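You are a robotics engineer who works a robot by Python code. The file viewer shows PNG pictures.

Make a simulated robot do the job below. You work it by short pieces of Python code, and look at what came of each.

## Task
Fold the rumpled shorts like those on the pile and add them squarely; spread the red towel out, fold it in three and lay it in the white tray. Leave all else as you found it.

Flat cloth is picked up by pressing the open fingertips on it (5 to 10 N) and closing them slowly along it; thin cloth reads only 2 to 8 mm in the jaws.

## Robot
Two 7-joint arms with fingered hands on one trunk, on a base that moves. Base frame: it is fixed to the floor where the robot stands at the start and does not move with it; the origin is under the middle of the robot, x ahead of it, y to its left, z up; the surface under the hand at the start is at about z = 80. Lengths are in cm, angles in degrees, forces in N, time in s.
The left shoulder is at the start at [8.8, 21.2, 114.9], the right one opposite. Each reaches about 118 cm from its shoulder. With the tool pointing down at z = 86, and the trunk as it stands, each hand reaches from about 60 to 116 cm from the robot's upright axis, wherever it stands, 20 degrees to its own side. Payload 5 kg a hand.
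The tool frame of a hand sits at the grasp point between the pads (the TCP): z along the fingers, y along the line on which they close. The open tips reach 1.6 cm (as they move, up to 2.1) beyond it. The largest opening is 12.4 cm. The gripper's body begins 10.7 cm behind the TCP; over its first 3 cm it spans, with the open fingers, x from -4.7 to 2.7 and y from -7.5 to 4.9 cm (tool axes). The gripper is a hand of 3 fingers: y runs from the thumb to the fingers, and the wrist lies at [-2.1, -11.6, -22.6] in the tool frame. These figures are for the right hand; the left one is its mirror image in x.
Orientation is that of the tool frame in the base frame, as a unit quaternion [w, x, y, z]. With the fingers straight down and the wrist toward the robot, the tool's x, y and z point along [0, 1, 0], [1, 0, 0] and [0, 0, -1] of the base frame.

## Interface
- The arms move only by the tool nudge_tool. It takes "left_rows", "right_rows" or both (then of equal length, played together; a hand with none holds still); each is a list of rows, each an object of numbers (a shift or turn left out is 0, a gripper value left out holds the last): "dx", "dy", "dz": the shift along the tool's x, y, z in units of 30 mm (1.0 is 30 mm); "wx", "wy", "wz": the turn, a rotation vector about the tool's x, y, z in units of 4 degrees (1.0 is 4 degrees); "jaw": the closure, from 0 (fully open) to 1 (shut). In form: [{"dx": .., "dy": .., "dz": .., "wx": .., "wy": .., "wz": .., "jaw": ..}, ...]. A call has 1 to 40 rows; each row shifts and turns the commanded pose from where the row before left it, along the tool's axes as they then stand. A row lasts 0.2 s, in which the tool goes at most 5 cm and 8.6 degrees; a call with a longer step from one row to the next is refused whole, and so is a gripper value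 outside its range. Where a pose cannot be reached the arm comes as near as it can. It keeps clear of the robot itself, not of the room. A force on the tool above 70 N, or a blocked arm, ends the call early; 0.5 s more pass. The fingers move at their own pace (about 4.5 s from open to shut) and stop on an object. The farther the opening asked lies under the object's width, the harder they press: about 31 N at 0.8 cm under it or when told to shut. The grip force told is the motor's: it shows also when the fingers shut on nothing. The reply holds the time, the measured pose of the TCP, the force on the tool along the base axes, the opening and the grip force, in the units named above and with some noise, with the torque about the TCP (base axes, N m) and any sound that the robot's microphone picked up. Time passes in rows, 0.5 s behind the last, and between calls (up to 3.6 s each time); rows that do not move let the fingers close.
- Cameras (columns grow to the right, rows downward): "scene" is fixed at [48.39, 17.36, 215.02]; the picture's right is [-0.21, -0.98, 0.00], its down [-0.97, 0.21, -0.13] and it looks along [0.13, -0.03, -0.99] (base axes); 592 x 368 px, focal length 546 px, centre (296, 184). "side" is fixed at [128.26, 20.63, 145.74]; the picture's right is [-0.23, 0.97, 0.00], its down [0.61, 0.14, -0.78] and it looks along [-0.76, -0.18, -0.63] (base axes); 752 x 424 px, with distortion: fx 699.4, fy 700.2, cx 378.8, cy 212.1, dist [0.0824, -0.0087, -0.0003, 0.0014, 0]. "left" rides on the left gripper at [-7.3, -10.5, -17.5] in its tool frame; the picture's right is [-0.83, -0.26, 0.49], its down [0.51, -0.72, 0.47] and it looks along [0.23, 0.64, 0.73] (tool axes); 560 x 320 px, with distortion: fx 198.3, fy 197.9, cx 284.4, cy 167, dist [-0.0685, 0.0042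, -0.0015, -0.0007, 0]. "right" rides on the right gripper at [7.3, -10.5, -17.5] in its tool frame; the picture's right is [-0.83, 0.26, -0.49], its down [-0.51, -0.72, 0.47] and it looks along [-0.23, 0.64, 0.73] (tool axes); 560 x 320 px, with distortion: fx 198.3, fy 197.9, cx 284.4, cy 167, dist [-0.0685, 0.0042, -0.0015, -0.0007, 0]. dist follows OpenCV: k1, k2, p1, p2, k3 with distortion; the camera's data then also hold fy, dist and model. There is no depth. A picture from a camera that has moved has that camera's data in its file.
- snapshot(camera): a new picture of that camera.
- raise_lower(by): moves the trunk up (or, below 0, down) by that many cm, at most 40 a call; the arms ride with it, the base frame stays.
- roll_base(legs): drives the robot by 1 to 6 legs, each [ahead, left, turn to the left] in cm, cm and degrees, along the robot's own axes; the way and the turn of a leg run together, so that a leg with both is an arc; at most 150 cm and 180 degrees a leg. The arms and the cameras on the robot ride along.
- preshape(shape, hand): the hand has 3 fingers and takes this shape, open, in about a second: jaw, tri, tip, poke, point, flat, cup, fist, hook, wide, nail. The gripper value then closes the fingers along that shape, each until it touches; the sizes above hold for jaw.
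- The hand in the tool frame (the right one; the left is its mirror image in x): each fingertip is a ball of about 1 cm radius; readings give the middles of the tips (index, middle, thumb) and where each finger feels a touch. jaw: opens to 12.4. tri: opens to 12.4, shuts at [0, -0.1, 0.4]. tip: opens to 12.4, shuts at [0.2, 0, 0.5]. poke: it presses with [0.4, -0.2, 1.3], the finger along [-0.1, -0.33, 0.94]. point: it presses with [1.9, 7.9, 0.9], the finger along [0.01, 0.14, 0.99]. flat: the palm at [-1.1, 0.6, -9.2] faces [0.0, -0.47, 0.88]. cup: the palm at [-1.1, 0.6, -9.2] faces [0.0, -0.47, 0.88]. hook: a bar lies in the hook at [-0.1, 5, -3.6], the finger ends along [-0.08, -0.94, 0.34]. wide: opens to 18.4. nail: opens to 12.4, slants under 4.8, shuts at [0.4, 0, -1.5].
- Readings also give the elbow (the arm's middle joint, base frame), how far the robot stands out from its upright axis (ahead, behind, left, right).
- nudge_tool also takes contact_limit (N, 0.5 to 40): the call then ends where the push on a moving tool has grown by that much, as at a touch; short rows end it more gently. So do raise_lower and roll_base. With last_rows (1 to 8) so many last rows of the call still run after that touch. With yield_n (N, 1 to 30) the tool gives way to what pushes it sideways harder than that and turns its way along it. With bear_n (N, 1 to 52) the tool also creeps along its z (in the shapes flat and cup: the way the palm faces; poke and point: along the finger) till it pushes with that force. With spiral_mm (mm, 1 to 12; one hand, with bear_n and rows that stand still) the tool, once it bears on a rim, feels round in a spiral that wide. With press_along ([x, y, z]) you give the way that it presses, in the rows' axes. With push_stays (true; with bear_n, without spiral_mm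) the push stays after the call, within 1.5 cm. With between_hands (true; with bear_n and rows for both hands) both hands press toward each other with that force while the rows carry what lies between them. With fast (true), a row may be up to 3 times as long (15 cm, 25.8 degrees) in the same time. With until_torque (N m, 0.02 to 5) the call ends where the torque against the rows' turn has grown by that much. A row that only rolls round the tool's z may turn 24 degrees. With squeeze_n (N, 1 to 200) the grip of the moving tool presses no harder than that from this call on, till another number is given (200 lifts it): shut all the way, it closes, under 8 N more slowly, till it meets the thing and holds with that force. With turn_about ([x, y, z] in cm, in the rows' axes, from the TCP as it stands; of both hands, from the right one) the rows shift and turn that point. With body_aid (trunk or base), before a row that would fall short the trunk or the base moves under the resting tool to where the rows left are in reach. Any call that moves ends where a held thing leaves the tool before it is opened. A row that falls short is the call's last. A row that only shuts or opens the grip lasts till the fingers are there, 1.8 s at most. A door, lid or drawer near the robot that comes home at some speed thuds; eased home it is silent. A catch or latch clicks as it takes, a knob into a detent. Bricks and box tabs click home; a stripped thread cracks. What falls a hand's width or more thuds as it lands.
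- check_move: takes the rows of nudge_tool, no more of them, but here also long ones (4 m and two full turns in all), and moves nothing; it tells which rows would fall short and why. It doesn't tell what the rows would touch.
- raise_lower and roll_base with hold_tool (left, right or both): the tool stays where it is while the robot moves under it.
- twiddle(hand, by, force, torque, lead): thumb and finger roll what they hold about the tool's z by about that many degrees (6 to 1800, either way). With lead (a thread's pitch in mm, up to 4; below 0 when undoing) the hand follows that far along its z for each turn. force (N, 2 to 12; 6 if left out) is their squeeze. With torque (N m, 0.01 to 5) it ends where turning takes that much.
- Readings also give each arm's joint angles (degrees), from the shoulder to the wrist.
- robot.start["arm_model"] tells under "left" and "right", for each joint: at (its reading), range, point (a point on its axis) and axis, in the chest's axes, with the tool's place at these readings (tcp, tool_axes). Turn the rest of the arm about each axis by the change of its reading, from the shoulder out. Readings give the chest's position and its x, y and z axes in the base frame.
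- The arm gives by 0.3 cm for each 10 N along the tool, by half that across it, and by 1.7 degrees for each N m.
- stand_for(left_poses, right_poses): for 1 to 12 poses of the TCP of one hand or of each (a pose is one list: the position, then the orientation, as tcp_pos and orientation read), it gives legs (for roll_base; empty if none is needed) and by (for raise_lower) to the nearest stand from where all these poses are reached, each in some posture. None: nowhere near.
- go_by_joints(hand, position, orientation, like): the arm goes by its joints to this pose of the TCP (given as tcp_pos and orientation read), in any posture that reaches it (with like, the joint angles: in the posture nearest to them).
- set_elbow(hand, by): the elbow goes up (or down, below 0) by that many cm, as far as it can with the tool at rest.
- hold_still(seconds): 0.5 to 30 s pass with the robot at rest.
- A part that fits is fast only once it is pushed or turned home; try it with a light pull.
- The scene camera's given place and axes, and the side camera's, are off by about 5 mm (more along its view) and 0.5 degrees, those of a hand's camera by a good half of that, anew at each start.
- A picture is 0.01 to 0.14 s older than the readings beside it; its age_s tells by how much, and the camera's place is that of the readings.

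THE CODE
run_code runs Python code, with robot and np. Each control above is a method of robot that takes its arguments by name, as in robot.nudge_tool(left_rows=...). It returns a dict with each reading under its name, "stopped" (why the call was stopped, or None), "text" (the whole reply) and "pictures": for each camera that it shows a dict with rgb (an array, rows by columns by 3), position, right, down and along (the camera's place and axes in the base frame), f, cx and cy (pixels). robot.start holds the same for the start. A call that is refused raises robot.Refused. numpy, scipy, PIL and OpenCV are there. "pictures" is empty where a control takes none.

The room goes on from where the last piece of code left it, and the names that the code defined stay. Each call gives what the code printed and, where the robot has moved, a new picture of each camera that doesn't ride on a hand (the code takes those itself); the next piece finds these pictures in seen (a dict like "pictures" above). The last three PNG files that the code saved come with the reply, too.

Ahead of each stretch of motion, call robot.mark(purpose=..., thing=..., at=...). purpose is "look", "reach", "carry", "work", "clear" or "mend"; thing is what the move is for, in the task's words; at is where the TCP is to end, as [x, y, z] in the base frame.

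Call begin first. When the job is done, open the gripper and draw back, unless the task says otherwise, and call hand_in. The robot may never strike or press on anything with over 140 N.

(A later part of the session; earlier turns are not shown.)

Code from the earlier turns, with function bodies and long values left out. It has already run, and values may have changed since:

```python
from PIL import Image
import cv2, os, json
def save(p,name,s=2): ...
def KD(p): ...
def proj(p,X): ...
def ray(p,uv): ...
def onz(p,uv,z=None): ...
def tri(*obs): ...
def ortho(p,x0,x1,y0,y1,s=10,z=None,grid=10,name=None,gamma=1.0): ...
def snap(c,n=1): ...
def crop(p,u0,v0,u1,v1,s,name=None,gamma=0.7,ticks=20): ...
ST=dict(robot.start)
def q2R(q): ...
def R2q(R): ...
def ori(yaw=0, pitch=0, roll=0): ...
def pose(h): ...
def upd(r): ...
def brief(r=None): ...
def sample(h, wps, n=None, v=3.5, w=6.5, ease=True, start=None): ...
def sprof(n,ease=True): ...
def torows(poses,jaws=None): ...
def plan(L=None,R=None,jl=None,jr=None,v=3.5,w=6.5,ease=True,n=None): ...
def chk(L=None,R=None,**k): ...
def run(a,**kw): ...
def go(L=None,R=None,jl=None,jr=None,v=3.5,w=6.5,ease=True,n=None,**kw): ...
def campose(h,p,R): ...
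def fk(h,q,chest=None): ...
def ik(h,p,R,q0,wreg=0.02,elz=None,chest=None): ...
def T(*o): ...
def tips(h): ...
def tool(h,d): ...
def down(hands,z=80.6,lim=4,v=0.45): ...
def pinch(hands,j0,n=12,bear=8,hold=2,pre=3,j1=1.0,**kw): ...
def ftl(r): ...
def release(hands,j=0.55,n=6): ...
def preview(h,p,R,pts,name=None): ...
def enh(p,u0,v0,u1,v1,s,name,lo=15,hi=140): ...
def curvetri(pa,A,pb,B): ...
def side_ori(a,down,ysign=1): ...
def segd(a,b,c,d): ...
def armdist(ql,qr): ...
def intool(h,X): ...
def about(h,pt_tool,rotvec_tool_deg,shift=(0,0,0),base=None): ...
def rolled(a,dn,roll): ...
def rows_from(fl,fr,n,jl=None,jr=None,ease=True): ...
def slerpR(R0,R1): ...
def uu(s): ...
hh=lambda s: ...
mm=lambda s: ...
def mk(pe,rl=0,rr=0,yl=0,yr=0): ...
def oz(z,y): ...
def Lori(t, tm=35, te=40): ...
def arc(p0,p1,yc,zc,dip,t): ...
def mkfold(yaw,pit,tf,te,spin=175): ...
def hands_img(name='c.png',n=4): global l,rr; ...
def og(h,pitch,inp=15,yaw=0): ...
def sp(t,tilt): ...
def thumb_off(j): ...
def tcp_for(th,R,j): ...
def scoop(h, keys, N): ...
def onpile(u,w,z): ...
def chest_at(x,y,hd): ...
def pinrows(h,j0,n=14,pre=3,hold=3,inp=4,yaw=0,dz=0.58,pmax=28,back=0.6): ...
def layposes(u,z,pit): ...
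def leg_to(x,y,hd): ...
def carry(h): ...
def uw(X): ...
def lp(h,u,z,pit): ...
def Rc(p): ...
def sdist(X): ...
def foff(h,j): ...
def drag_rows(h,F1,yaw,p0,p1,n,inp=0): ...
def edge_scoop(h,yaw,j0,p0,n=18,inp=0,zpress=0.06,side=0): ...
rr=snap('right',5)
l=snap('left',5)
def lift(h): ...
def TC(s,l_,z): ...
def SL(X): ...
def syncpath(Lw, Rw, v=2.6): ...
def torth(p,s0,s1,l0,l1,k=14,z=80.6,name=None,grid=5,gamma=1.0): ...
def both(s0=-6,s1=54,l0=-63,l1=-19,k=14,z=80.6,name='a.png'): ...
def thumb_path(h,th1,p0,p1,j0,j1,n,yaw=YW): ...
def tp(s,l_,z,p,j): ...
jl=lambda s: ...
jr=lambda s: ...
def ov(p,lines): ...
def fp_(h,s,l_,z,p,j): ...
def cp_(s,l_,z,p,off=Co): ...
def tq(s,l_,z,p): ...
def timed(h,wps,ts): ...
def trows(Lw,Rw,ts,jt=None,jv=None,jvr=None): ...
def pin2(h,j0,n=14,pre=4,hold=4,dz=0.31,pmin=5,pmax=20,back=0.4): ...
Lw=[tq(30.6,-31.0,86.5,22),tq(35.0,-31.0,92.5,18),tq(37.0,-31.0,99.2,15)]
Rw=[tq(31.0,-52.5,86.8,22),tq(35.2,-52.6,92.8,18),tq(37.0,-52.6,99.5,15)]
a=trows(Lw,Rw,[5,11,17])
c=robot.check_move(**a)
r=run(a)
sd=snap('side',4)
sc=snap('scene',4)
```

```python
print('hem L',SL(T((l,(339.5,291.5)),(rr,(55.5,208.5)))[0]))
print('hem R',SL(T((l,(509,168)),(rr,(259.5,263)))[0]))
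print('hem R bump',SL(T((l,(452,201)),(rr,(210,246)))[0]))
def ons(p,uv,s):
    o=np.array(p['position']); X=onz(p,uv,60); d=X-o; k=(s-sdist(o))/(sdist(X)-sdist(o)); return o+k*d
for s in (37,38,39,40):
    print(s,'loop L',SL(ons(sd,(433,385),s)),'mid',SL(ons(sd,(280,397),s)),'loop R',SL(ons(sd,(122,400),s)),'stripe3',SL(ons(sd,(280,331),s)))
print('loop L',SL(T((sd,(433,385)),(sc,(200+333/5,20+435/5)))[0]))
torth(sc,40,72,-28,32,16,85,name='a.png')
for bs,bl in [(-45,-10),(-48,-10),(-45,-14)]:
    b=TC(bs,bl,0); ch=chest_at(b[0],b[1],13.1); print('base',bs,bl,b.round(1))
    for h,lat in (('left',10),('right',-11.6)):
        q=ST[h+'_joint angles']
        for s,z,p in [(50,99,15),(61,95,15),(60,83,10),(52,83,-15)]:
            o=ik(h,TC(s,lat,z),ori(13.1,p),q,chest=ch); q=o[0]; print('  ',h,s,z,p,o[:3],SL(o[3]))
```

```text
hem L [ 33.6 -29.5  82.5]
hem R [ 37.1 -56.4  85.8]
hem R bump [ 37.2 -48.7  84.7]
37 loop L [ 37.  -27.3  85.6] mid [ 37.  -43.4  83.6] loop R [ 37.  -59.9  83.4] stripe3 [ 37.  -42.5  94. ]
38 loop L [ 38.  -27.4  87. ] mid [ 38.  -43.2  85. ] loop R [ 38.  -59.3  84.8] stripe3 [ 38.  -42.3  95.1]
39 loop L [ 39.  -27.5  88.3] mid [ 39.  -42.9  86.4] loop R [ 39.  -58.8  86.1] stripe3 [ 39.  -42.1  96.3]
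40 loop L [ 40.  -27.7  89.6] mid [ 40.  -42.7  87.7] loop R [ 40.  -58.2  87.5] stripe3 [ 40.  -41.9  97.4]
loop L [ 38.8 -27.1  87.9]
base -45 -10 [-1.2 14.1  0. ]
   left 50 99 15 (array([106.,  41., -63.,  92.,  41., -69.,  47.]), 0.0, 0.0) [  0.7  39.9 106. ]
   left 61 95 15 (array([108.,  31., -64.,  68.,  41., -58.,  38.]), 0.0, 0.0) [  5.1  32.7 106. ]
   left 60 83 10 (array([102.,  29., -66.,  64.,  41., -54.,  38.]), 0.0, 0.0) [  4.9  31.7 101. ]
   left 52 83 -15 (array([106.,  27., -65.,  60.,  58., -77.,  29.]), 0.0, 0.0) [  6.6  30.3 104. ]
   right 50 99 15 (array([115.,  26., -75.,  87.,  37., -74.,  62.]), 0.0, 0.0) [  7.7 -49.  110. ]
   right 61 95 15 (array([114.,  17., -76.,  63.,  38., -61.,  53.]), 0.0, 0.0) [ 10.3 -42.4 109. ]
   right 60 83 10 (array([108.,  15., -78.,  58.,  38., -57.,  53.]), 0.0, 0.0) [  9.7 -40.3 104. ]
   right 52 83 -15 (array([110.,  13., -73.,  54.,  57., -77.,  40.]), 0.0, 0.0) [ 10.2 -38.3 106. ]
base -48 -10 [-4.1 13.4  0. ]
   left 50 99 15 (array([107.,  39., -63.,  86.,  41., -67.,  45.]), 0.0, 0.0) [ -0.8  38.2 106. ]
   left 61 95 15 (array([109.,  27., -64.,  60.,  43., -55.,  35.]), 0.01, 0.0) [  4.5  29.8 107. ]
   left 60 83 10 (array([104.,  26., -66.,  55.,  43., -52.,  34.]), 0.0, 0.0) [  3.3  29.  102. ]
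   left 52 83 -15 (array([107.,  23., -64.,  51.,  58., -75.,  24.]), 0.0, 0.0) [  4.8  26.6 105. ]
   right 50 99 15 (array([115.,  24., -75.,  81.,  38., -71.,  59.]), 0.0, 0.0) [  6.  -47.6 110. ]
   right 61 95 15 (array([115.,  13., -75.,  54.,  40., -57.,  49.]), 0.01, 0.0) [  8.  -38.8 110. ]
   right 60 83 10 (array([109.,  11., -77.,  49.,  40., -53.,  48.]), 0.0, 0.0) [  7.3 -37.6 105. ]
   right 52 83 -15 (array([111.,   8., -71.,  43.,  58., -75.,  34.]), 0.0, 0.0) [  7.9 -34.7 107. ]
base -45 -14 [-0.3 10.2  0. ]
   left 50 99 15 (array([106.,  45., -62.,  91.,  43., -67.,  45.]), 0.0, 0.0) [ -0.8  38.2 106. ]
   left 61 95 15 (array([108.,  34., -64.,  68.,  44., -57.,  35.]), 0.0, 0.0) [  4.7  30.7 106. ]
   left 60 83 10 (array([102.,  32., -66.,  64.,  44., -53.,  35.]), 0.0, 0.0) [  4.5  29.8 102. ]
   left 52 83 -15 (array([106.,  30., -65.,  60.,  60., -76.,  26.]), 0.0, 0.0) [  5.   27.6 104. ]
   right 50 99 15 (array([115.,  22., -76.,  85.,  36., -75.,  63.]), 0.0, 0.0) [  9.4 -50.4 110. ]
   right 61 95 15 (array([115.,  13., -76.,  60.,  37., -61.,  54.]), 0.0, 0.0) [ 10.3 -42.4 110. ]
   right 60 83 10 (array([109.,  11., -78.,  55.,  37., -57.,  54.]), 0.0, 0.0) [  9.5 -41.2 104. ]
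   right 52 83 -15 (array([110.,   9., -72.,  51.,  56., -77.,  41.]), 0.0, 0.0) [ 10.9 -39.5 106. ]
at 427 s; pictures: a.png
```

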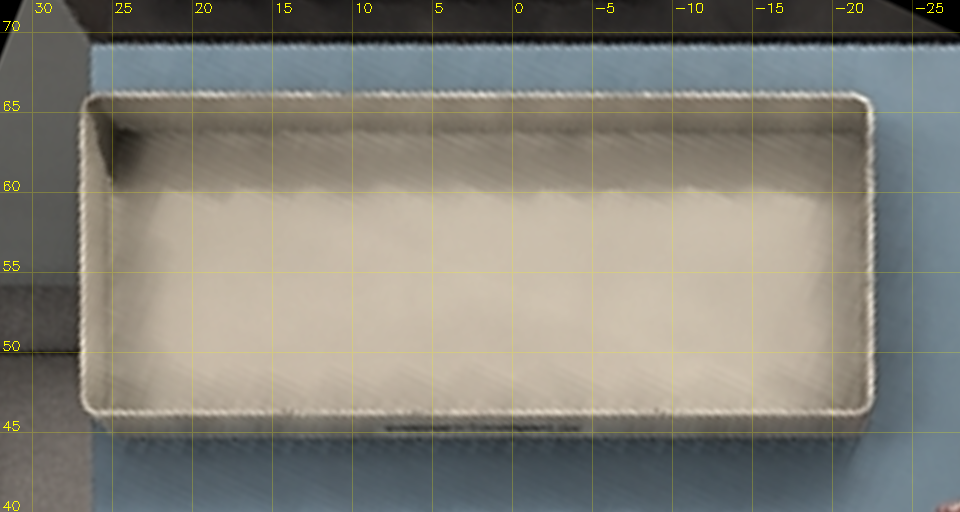

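```python
print('plate',SL(onz(l,(367,106),80.3)),SL(onz(l,(345,91),80.3)),SL(T((l,(358,21)),(rr,(333,110)))[0]))
print('bin',SL(onz(l,(341,108),80.3)), 'red board',SL(onz(sc,(33,67),81)),SL(onz(sc,(147,19),81)))
def onplane(p,uv,h):
    o=np.array(p['position']); X=onz(p,uv,60); d=X-o; P,R=pose(h); n=R[:,0]; k=((P-o)@n)/(d@n); return (R.T@(o+k*d-P)).round(1)
for uv in [(478,112),(497,107),(512,92),(530,76),(550,72),(559,65)]: print(uv,onplane(l,uv,'right'))
for uv in [(90,118),(75,112),(55,97),(35,88),(10,79),(1,72)]: print(uv,onplane(rr,uv,'left'))
def hem(p,x0,x1):
    im=p['rgb'].astype(int); m=(im[...,0]>im[...,2]+12)&(im[...,0]>im[...,1]+15); out=[]
    for u in range(x0,x1,3):
        v=np.where(m[:,u])[0]
        if len(v): out.append((u,v.max()+.5))
    return out
hl=hem(l,341,508); hr=hem(rr,57,258)
res=[]
for a_ in hl[::4]:
    best=None
    for i in range(len(hr)-1):
        for t in (0,.33,.66):
            b_=np.array(hr[i])*(1-t)+np.array(hr[i+1])*t
            X,e=tri((l,a_),(rr,tuple(b_)))
            if 78<X[2]<90 and (best is None or max(e)<best[1]): best=(SL(X),round(float(max(e)),2))
    print(a_,best)
```

```text
plate [ 76.5 -54.4  80.3] [ 93.9 -54.3  80.3] [ 85.4 -63.6  99.7]
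bin [ 84.3 -48.8  80.3] red board [75.6 22.4 81. ] [75.1 -9.  81. ]
(478, 112) [-0.  -0.2  2.9]
(497, 107) [ 0.  -1.7  0.9]
(512, 92) [-0.  -2.4 -1.3]
(530, 76) [ 0.  -3.1 -3.3]
(550, 72) [ 0.  -4.2 -4.2]
(559, 65) [-0.  -4.4 -4.9]
(90, 118) [-0.  -0.1  3. ]
(75, 112) [ 0.  -1.3  1.1]
(55, 97) [ 0.  -2.3 -1.5]
(35, 88) [ 0.  -3.3 -3.1]
(10, 79) [-0.  -4.3 -4.5]
(1, 72) [ 0.  -4.5 -5.2]
(341, np.float64(284.5)) (array([ 33.4, -30.4,  84.1]), 0.01)
(353, np.float64(273.5)) (array([ 32.1, -33.6,  89.2]), 0.0)
(365, np.float64(266.5)) (array([ 32.1, -35.2,  90. ]), 0.13)
(377, np.float64(258.5)) (array([ 32.4, -36.8,  89.9]), 0.12)
(389, np.float64(250.5)) (array([ 32.6, -38.3,  89.7]), 0.07)
(401, np.float64(241.5)) (array([ 32.9, -39.9,  89.9]), 0.06)
(413, np.float64(232.5)) (array([ 33.3, -41.5,  89.8]), 0.11)
(425, np.float64(223.5)) (array([ 33.6, -43.1,  89.7]), 0.06)
(437, np.float64(213.5)) (array([ 34. , -44.8,  89.7]), 0.07)
(449, np.float64(203.5)) (array([ 34.4, -46.4,  89.8]), 0.09)
(461, np.float64(171.5)) (array([ 44.4, -55.9,  78.4]), 0.06)
(473, np.float64(167.5)) (array([ 41.8, -55.8,  81.8]), 0.03)
(485, np.float64(166.5)) (array([ 39.9, -55.9,  83.7]), 0.09)
(497, np.float64(166.5)) (array([ 36.8, -54.2,  88.2]), 0.43)
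at 427 s; pictures: none, as the robot has not moved
```

```python
for a_ in [(552,445),(600,410),(650,378),(700,345),(740,315),(760,288)]:
    uv=(200+a_[0]/5-.5+.1,20+a_[1]/5-.5+.1); best=None
    for pic,hh in ((l,hl[:40]),(rr,hr[:62])):
        best=None
        for i in range(len(hh)-1):
            for t in (0,.33,.66):
                b_=np.array(hh[i])*(1-t)+np.array(hh[i+1])*t
                X,e=tri((sc,uv),(pic,tuple(b_)))
                if best is None or max(e)<best[1]: best=(SL(X),round(float(max(e)),2))
        print(a_,best,end=' | ')
    print()
```

```text
(552, 445) (array([ 35.4, -36.6,  82.7]), 0.02) | (552, 445) (array([ 35. , -36.4,  84.4]), 0.01) | 
(600, 410) (array([ 35.9, -39.5,  82.8]), 0.01) | (600, 410) (array([ 35.6, -39.3,  84.2]), 0.02) | 
(650, 378) (array([ 36.2, -42.4,  83.4]), 0.01) | (650, 378) (array([ 35.7, -42. ,  85.2]), 0.02) | 
(700, 345) (array([ 36.5, -45.2,  84.2]), 0.02) | (700, 345) (array([ 36.1, -44.9,  85.6]), 0.03) | 
(740, 315) (array([ 37. , -47.7,  84.1]), 0.01) | (740, 315) (array([ 36.5, -47.2,  86.2]), 0.02) | 
(760, 288) (array([ 38.1, -49.5,  83. ]), 0.01) | (760, 288) (array([ 37.6, -49. ,  85. ]), 0.01) |
at 427 s; pictures: none, as the robot has not moved
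```

```python
Lw=[tq(43,-27.5,103.6,19),tq(53.2,-19.8,104.8,24)]
Rw=[tq(42.4,-48.8,101.4,19),tq(51.8,-40.9,102.0,24)]
a=trows(Lw,Rw,[6,13]); c=robot.check_move(**a); print(c['text'][:100])
robot.mark(purpose='carry',thing='red towel (folded) to the white tray',at=list(map(float,TC(65,-10,102).round(1))))
r=run(a); brief(r)
if not r['stopped']:
    b=TC(-45,-8.5,0); leg=leg_to(b[0],b[1],13.1); print(leg)
    r=upd(robot.roll_base(legs=[leg])); brief(r); print(ST['robot x, y, heading'])
for h in ['left','right']: print(h,SL(pose(h)[0]),SL(tips(h)).tolist(),r[h+'_fingertips'],r.get(h+'_touch'))
sd=snap('side',4); sc=snap('scene',4); hands_img('c.png')
```

```text
max step 2.15 max turn 0.71
every row is in reach
left fingertips at the last pose, as now bent (base frame): [[98.2, 26.8, 104.
t 430.6 stopped: None
  left [96.63, 26.82, 104.82] z [ 0.39  0.09 -0.91] y [0.89 0.21 0.41] F [0.7, -0.9, 0.0] w 0.2 g 31.3 J [113.1, 27.0, -61.6, 60.4, 38.8, -52.7, 34.6] el [34.71, 32.11, 109.7]
  right [100.14, 5.81, 101.97] z [ 0.4   0.09 -0.91] y [0.89 0.21 0.41] F [-0.1, 0.8, -0.1] w 0.85 g 30.8 J [117.5, 14.7, -75.4, 59.1, 32.6, -56.4, 54.4] el [54.3, -35.19, 112.01]
[13.252483162695896, 32.20764222057651, -0.5999999999999996]
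t 434.5 stopped: None
  left [101.83, 61.35, 104.84] z [ 0.39  0.1  -0.91] y [0.89 0.2  0.41] F [1.0, -0.8, 0.3] w 0.2 g 30.6 J [113.1, 27.0, -61.6, 60.4, 38.8, -52.7, 34.6] el [40.0, 66.79, 109.71]
  right [105.32, 40.33, 101.97] z [ 0.4   0.09 -0.91] y [0.89 0.21 0.41] F [0.5, 0.3, -0.3] w 0.85 g 30.6 J [117.4, 14.7, -75.4, 59.2, 32.5, -56.4, 54.5] el [59.4, -0.5, 111.9]
[-1.7, 15.82, 13.5]
left [ 66.   12.7 104.8] [[67.6, 12.3, 104.9], [66.9, 14.2, 104.9], [65.5, 12.5, 104.4]] [[-0.42, 1.5, 0.64], [1.49, 0.77, 0.33], [-0.26, -0.64, 0.16]] None
right [ 64.7  -8.5 102. ] [[66.4, -7.7, 102.2], [66.2, -10.1, 102.2], [64.2, -8.4, 101.5]] [[0.8, 1.65, 0.53], [-1.56, 1.48, 0.45], [0.17, -0.66, 0.17]] None
at 436 s; pictures: scene, side, c.png
```

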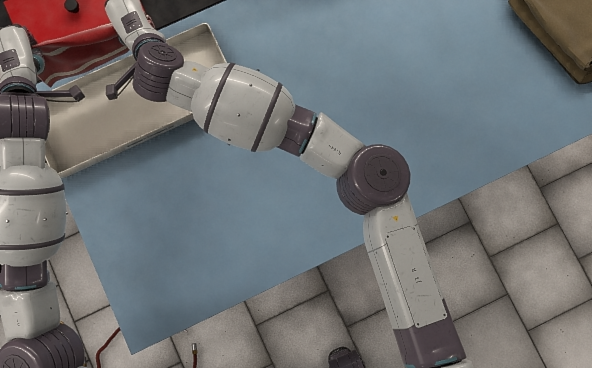

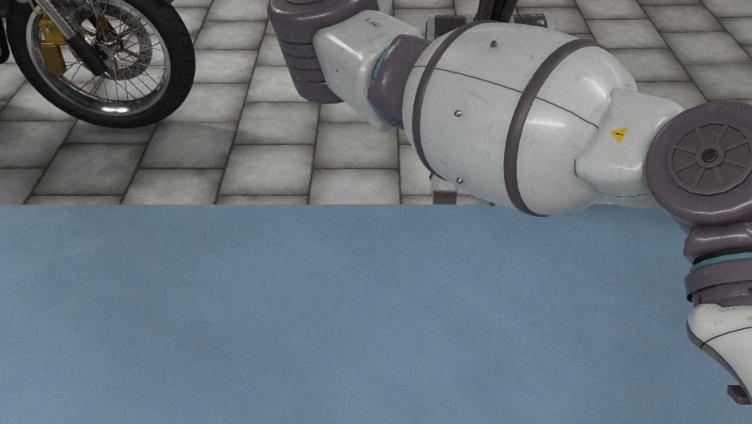

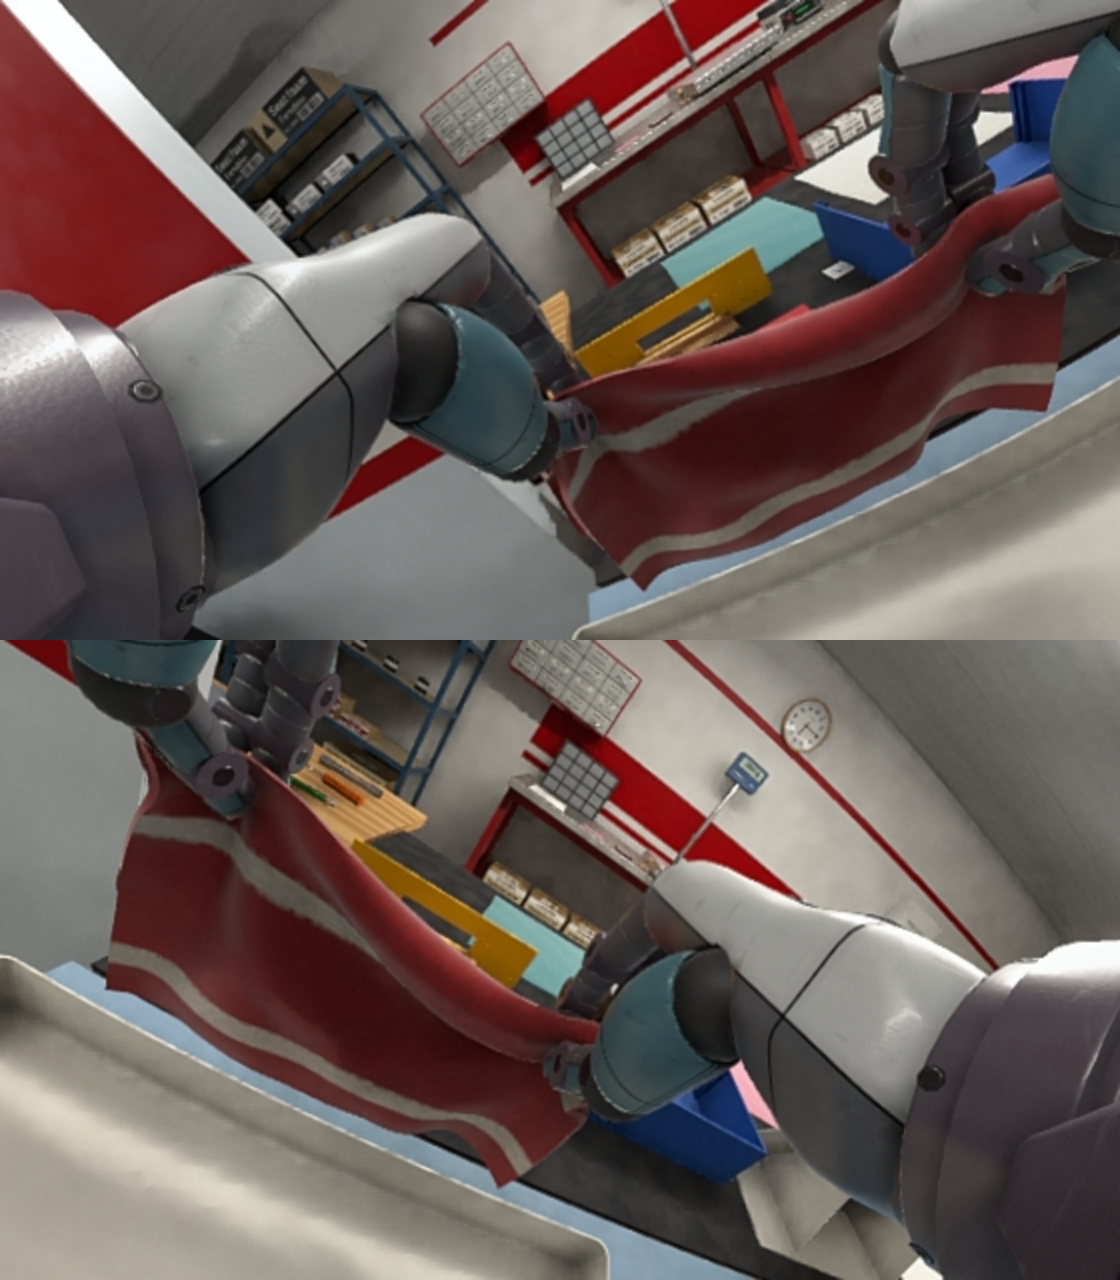

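```python
print('hem L',SL(T((l,(321.5,294.5)),(rr,(53,174)))[0]))
print('hem R',SL(T((l,(523.5,205)),(rr,(250,273)))[0]))
print('rim FL',SL(T((l,(289,315)),(rr,(3,158.5)))[0]),SL(onz(l,(289,315),85)),SL(onz(rr,(3,158.5),85)),'FR',SL(onz(rr,(302,303),85)))
for uv in [(350,293),(420,262),(480,232),(540,203)]: print('l',SL(onz(l,uv,85)))
for uv in [(50,186),(130,226),(210,262),(280,293)]: print('r',SL(onz(rr,uv,85)))
ls_=np.arange(-22,27,1.)
lines=[([TC(65.9,x,85) for x in ls_],(0,255,0)),([TC(65.6,x,80.7) for x in ls_],(255,0,255))]
Image.fromarray(np.vstack([ov(l,lines),ov(rr,lines)])).save('c.png')
Image.fromarray(cv2.resize(sc['rgb'][0:190,0:260],None,fx=5,fy=5,interpolation=cv2.INTER_CUBIC)).save('a.png')
```

```text
hem L [65.6 17.3 87.8]
hem R [ 63.8 -10.3  90.1]
rim FL [66.1 25.3 84.6] [65.6 25.  85. ] [66.2 24.8 85. ] FR [ 66.1 -23.1  85. ]
l [65.5 13.8 85. ]
l [65.7  2.7 85. ]
l [65.9 -6.3 85. ]
l [ 65.5 -14.6  85. ]
r [66.1 17.8 85. ]
r [66.4  6.5 85. ]
r [66.6 -5.8 85. ]
r [ 66.3 -18.5  85. ]
at 436 s; pictures: c.png, a.png
```

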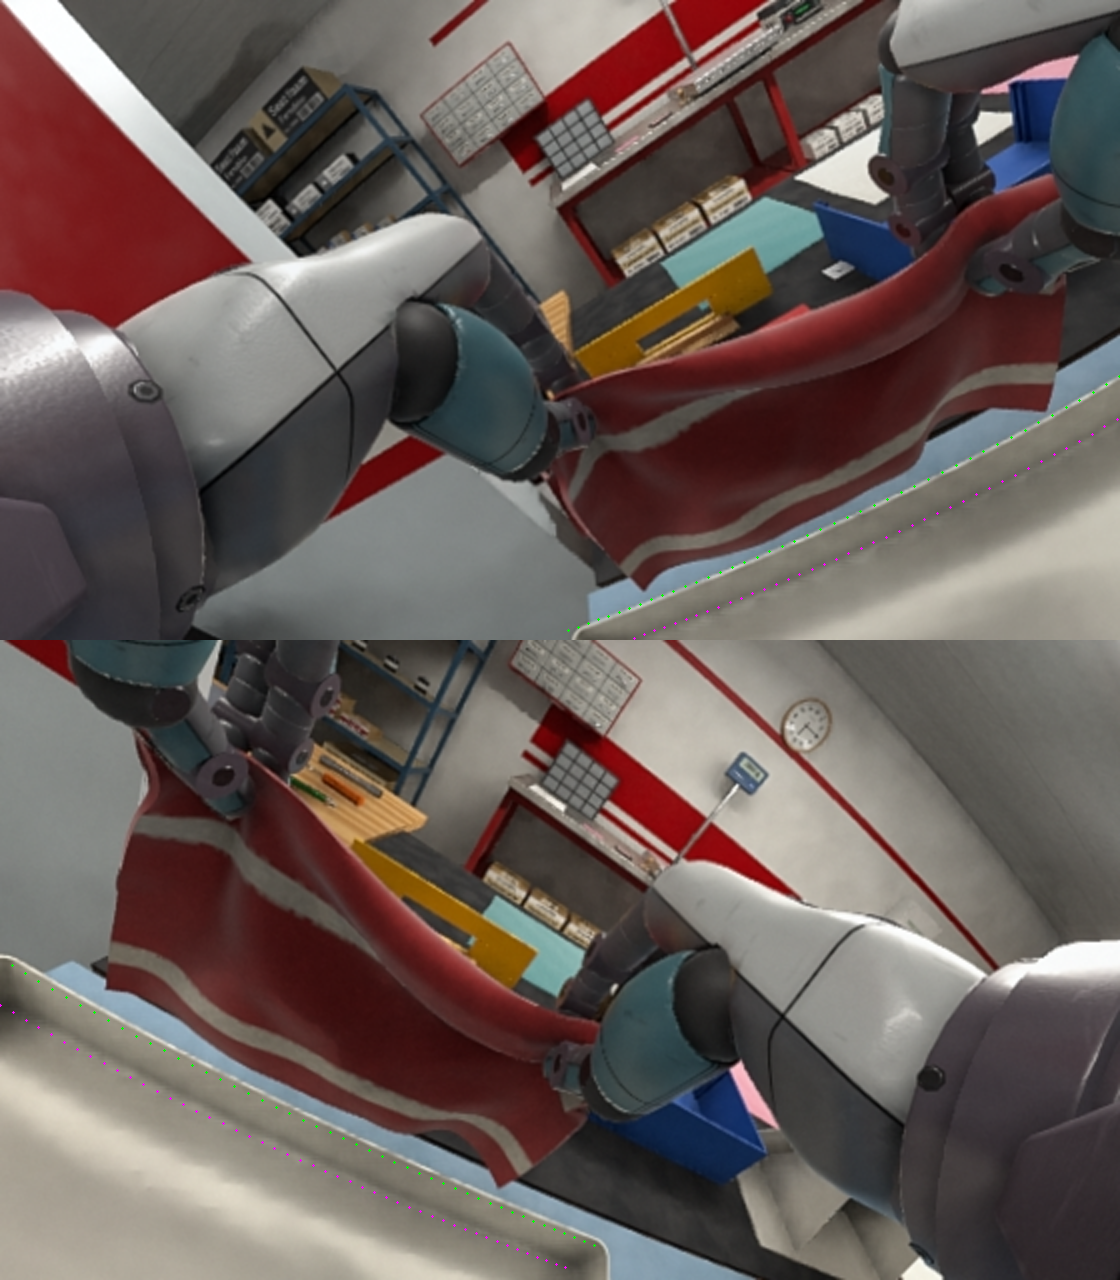

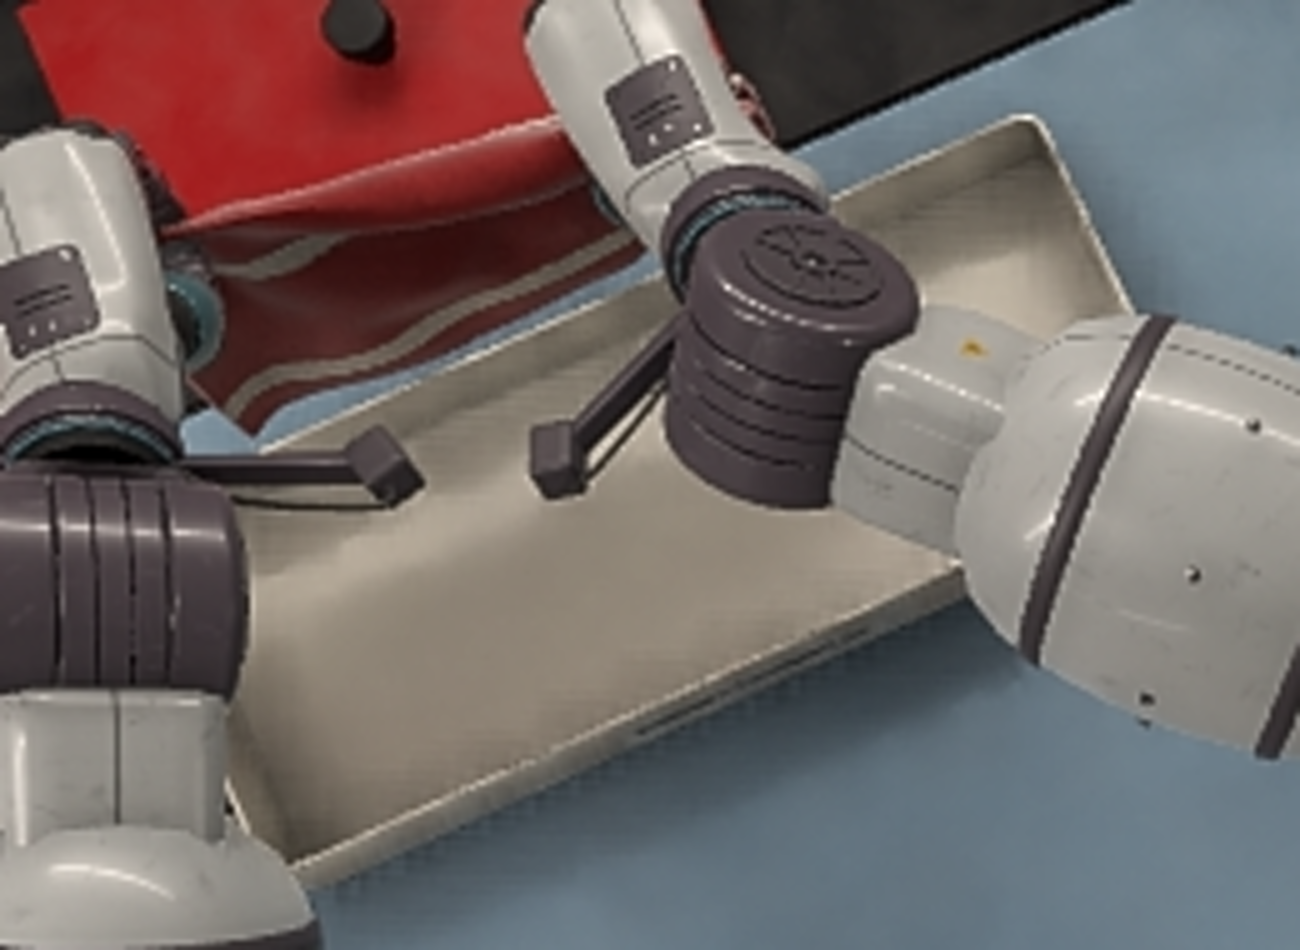

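```python
Lw=[tq(64.4,12.2,101.0,19),tq(64.1,11.9,98.2,16),tq(61.2,11.9,95.6,15),tq(60.2,12.0,92.9,13)]
Rw=[tq(63.6,-9.0,98.0,19),tq(63.5,-9.2,95.0,16),tq(62.2,-9.3,92.8,15),tq(60.0,-9.4,90.8,13)]
a=trows(Lw,Rw,[4,8,12,16]); c=robot.check_move(**a); print(c['text'][:100])
robot.mark(purpose='carry',thing='red towel (folded) into the white tray',at=list(map(float,TC(52.3,-9.4,82.9).round(1))))
r=run(a); brief(r)
for h in ['left','right']: print(h,SL(pose(h)[0]),SL(tips(h)).tolist(),r[h+'_fingertips'],r.get(h+'_touch'))
sc=snap('scene',4); hands_img('c.png')
Image.fromarray(cv2.resize(sc['rgb'][0:190,0:260],None,fx=5,fy=5,interpolation=cv2.INTER_CUBIC)).save('a.png')
Image.fromarray(np.hstack([torth(l,44,72,-18,22,18,81),torth(rr,44,72,-18,22,18,81)])).save('b.png')
```

```text
max step 1.21 max turn 1.24
every row is in reach
left fingertips at the last pose, as now bent (base frame): [[98.0, 59.4, 92.6
t 439.8 stopped: None
  left [96.37, 59.4, 92.9] z [ 0.22  0.04 -0.97] y [0.95 0.22 0.22] F [0.9, -0.2, 0.0] w 0.2 g 31.3 J [106.3, 29.9, -62.5, 67.3, 41.7, -59.0, 36.6] el [37.51, 68.48, 104.81]
  right [100.94, 38.59, 90.73] z [ 0.22  0.05 -0.97] y [0.95 0.22 0.22] F [0.4, 0.5, -0.4] w 0.83 g 31.2 J [111.5, 17.0, -75.4, 63.1, 37.5, -60.6, 53.0] el [58.91, -2.59, 107.21]
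left [60.3 12.1 92.9] [[61.8, 11.6, 92.6], [61.0, 13.5, 92.7], [59.7, 11.8, 92.5]] [[-0.42, 1.45, 0.67], [1.51, 0.66, 0.38], [-0.32, -0.63, 0.22]] None
right [60.  -9.3 90.7] [[61.7, -8.4, 90.6], [61.5, -10.8, 90.6], [59.4, -9.1, 90.4]] [[0.8, 1.65, 0.53], [-1.56, 1.48, 0.45], [0.17, -0.66, 0.17]] None
at 440 s; pictures: scene, side, c.png, a.png, b.png
```

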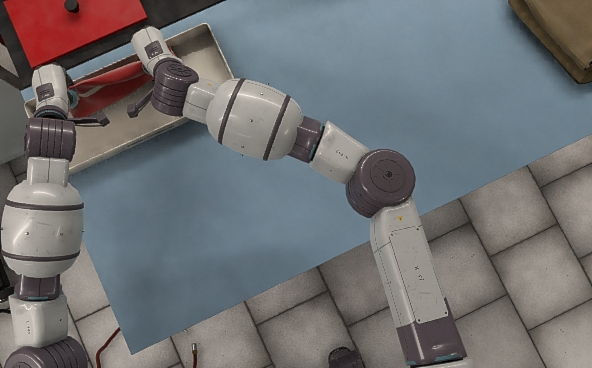

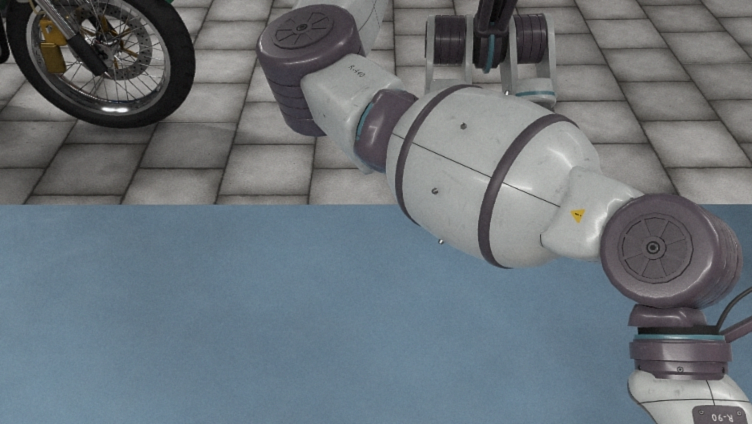

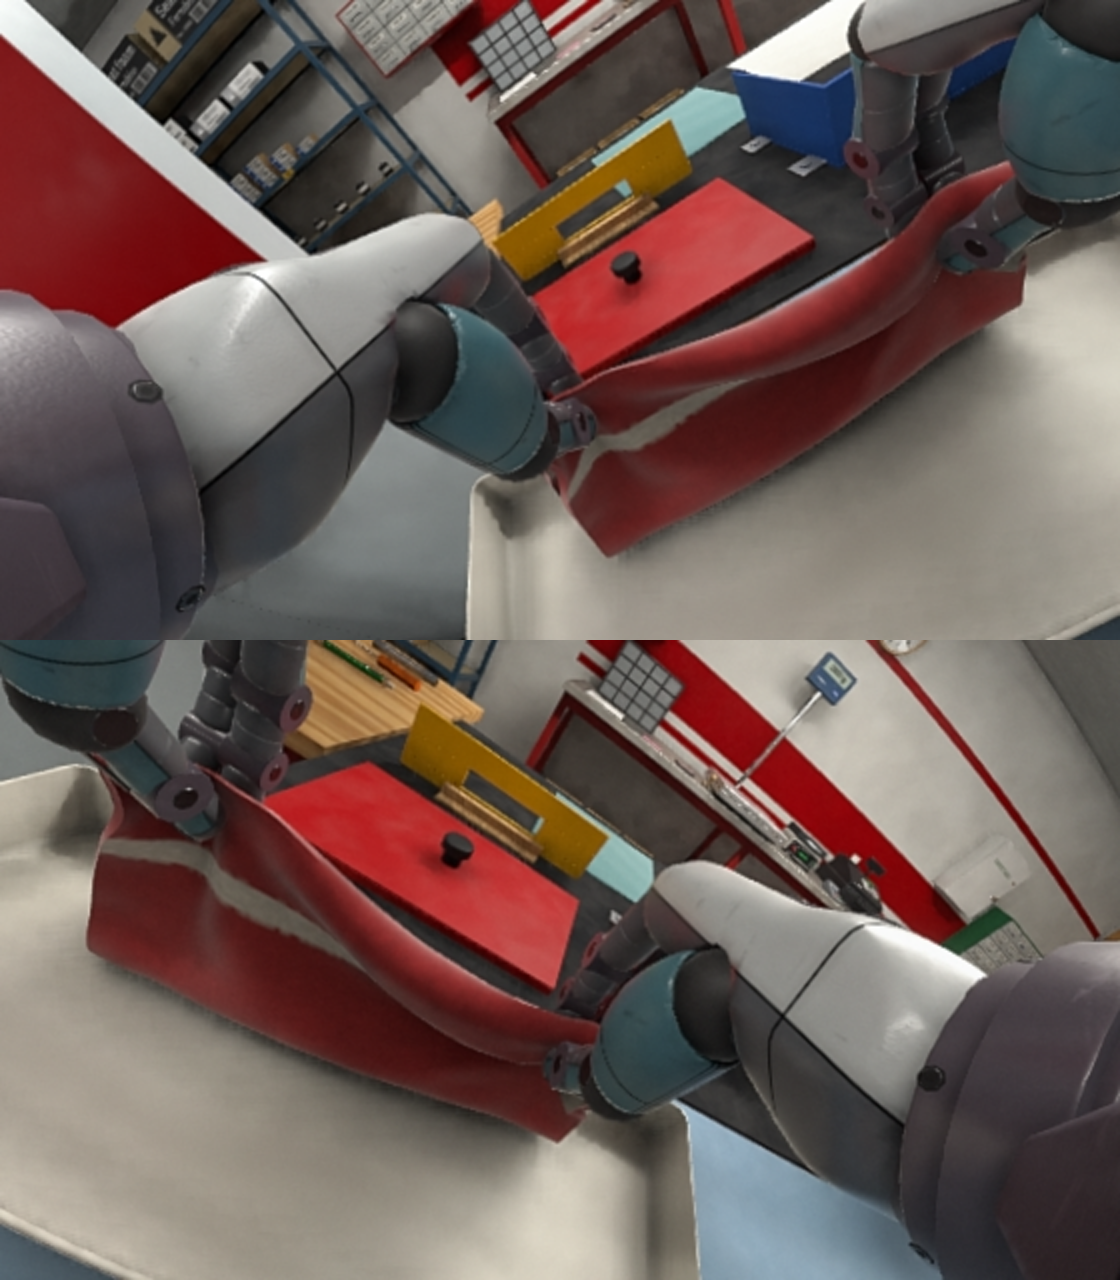

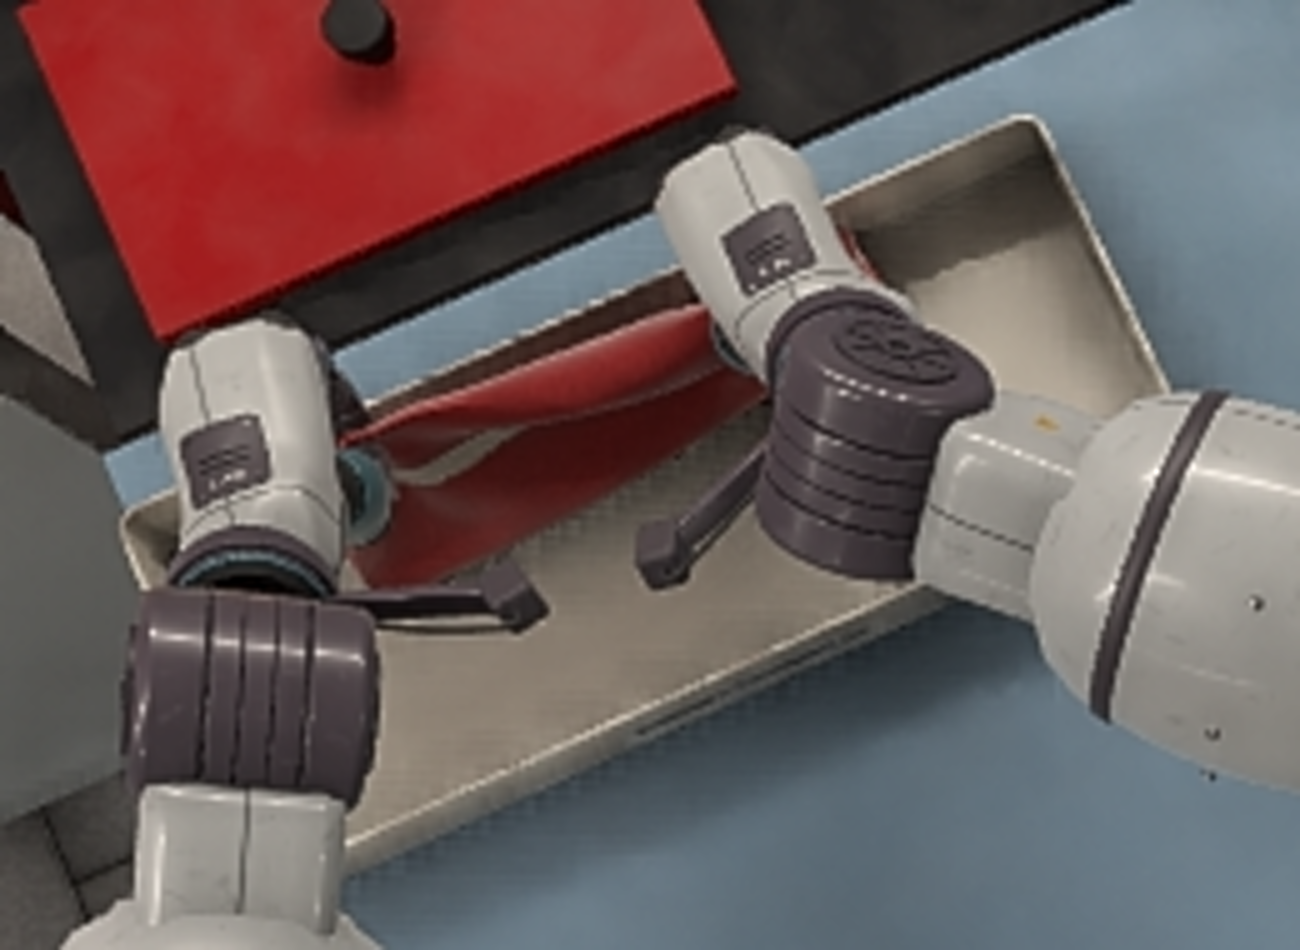

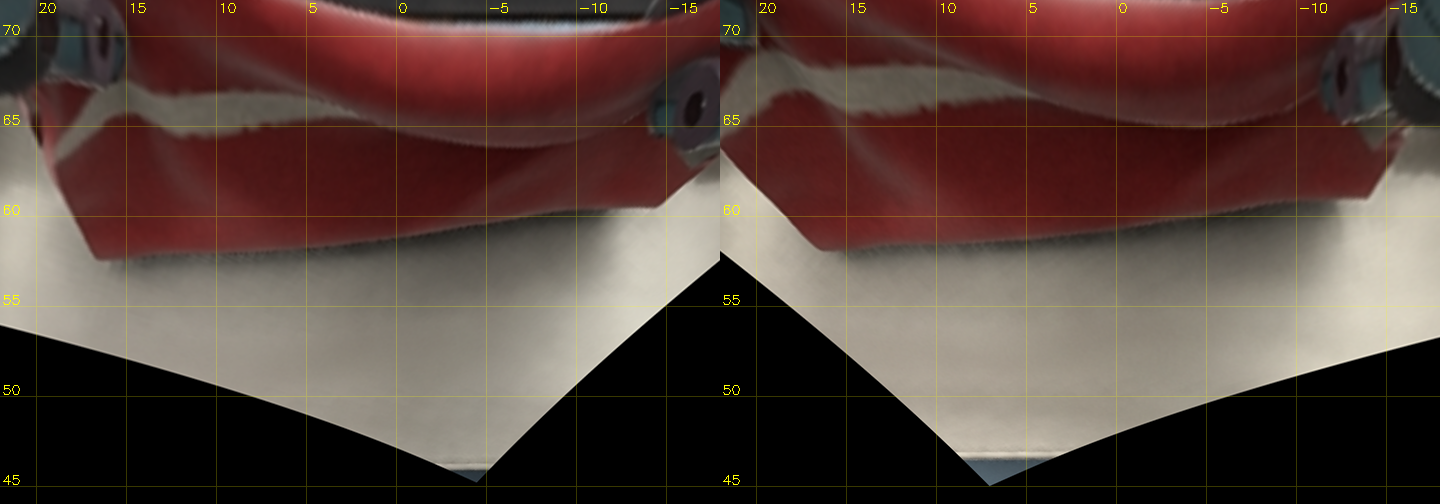

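```python
Lw=[tq(57.7,12.1,88.9,9),tq(54.9,12.1,85.4,4),tq(53.2,12.1,83.6,1)]
Rw=[tq(57.2,-9.4,87.7,9),tq(54.5,-9.45,85.0,4),tq(53.0,-9.5,83.7,1)]
a=trows(Lw,Rw,[5,9,13]); c=robot.check_move(**a); print(c['text'][:100])
r=run(a); brief(r)
for h in ['left','right']: print(h,SL(pose(h)[0]),SL(tips(h)).tolist(),r[h+'_fingertips'],r.get(h+'_touch'))
sc=snap('scene',4); hands_img('c.png')
Image.fromarray(cv2.resize(sc['rgb'][0:190,0:260],None,fx=5,fy=5,interpolation=cv2.INTER_CUBIC)).save('a.png')
Image.fromarray(np.hstack([torth(l,42,70,-18,22,18,81.8),torth(rr,42,70,-18,22,18,81.8)])).save('b.png')
```

```text
max step 1.23 max turn 1.25
every row is in reach
left fingertips at the last pose, as now bent (base frame): [[90.9, 57.8, 83.0
t 444.1 stopped: None
  left [89.4, 57.87, 83.72] z [ 0.02  0.01 -1.  ] y [0.97 0.23 0.02] F [1.8, -0.7, 2.3] w 0.18 g 31.5 J [101.3, 32.5, -64.0, 72.9, 45.8, -66.6, 37.7] el [35.11, 69.89, 101.51]
  right [94.16, 36.69, 83.68] z [ 0.02  0.   -1.  ] y [0.97 0.22 0.02] F [0.6, 1.5, 0.7] w 0.83 g 31.4 J [108.5, 19.6, -76.8, 68.8, 45.1, -68.1, 52.8] el [58.4, -4.78, 104.9]
left [53.1 12.1 83.7] [[54.4, 11.6, 83.1], [53.8, 13.7, 83.4], [52.5, 11.8, 83.5]] [[-0.56, 1.34, 0.63], [1.51, 0.66, 0.38], [-0.32, -0.63, 0.22]] None
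right [53.  -9.6 83.7] [[54.5, -8.6, 83.2], [54.4, -11.0, 83.3], [52.1, -9.5, 83.5]] [[0.96, 1.52, 0.47], [-1.5, 1.43, 0.36], [0.14, -0.81, 0.18]] None
at 444 s; pictures: scene, side, c.png, a.png, b.png
```

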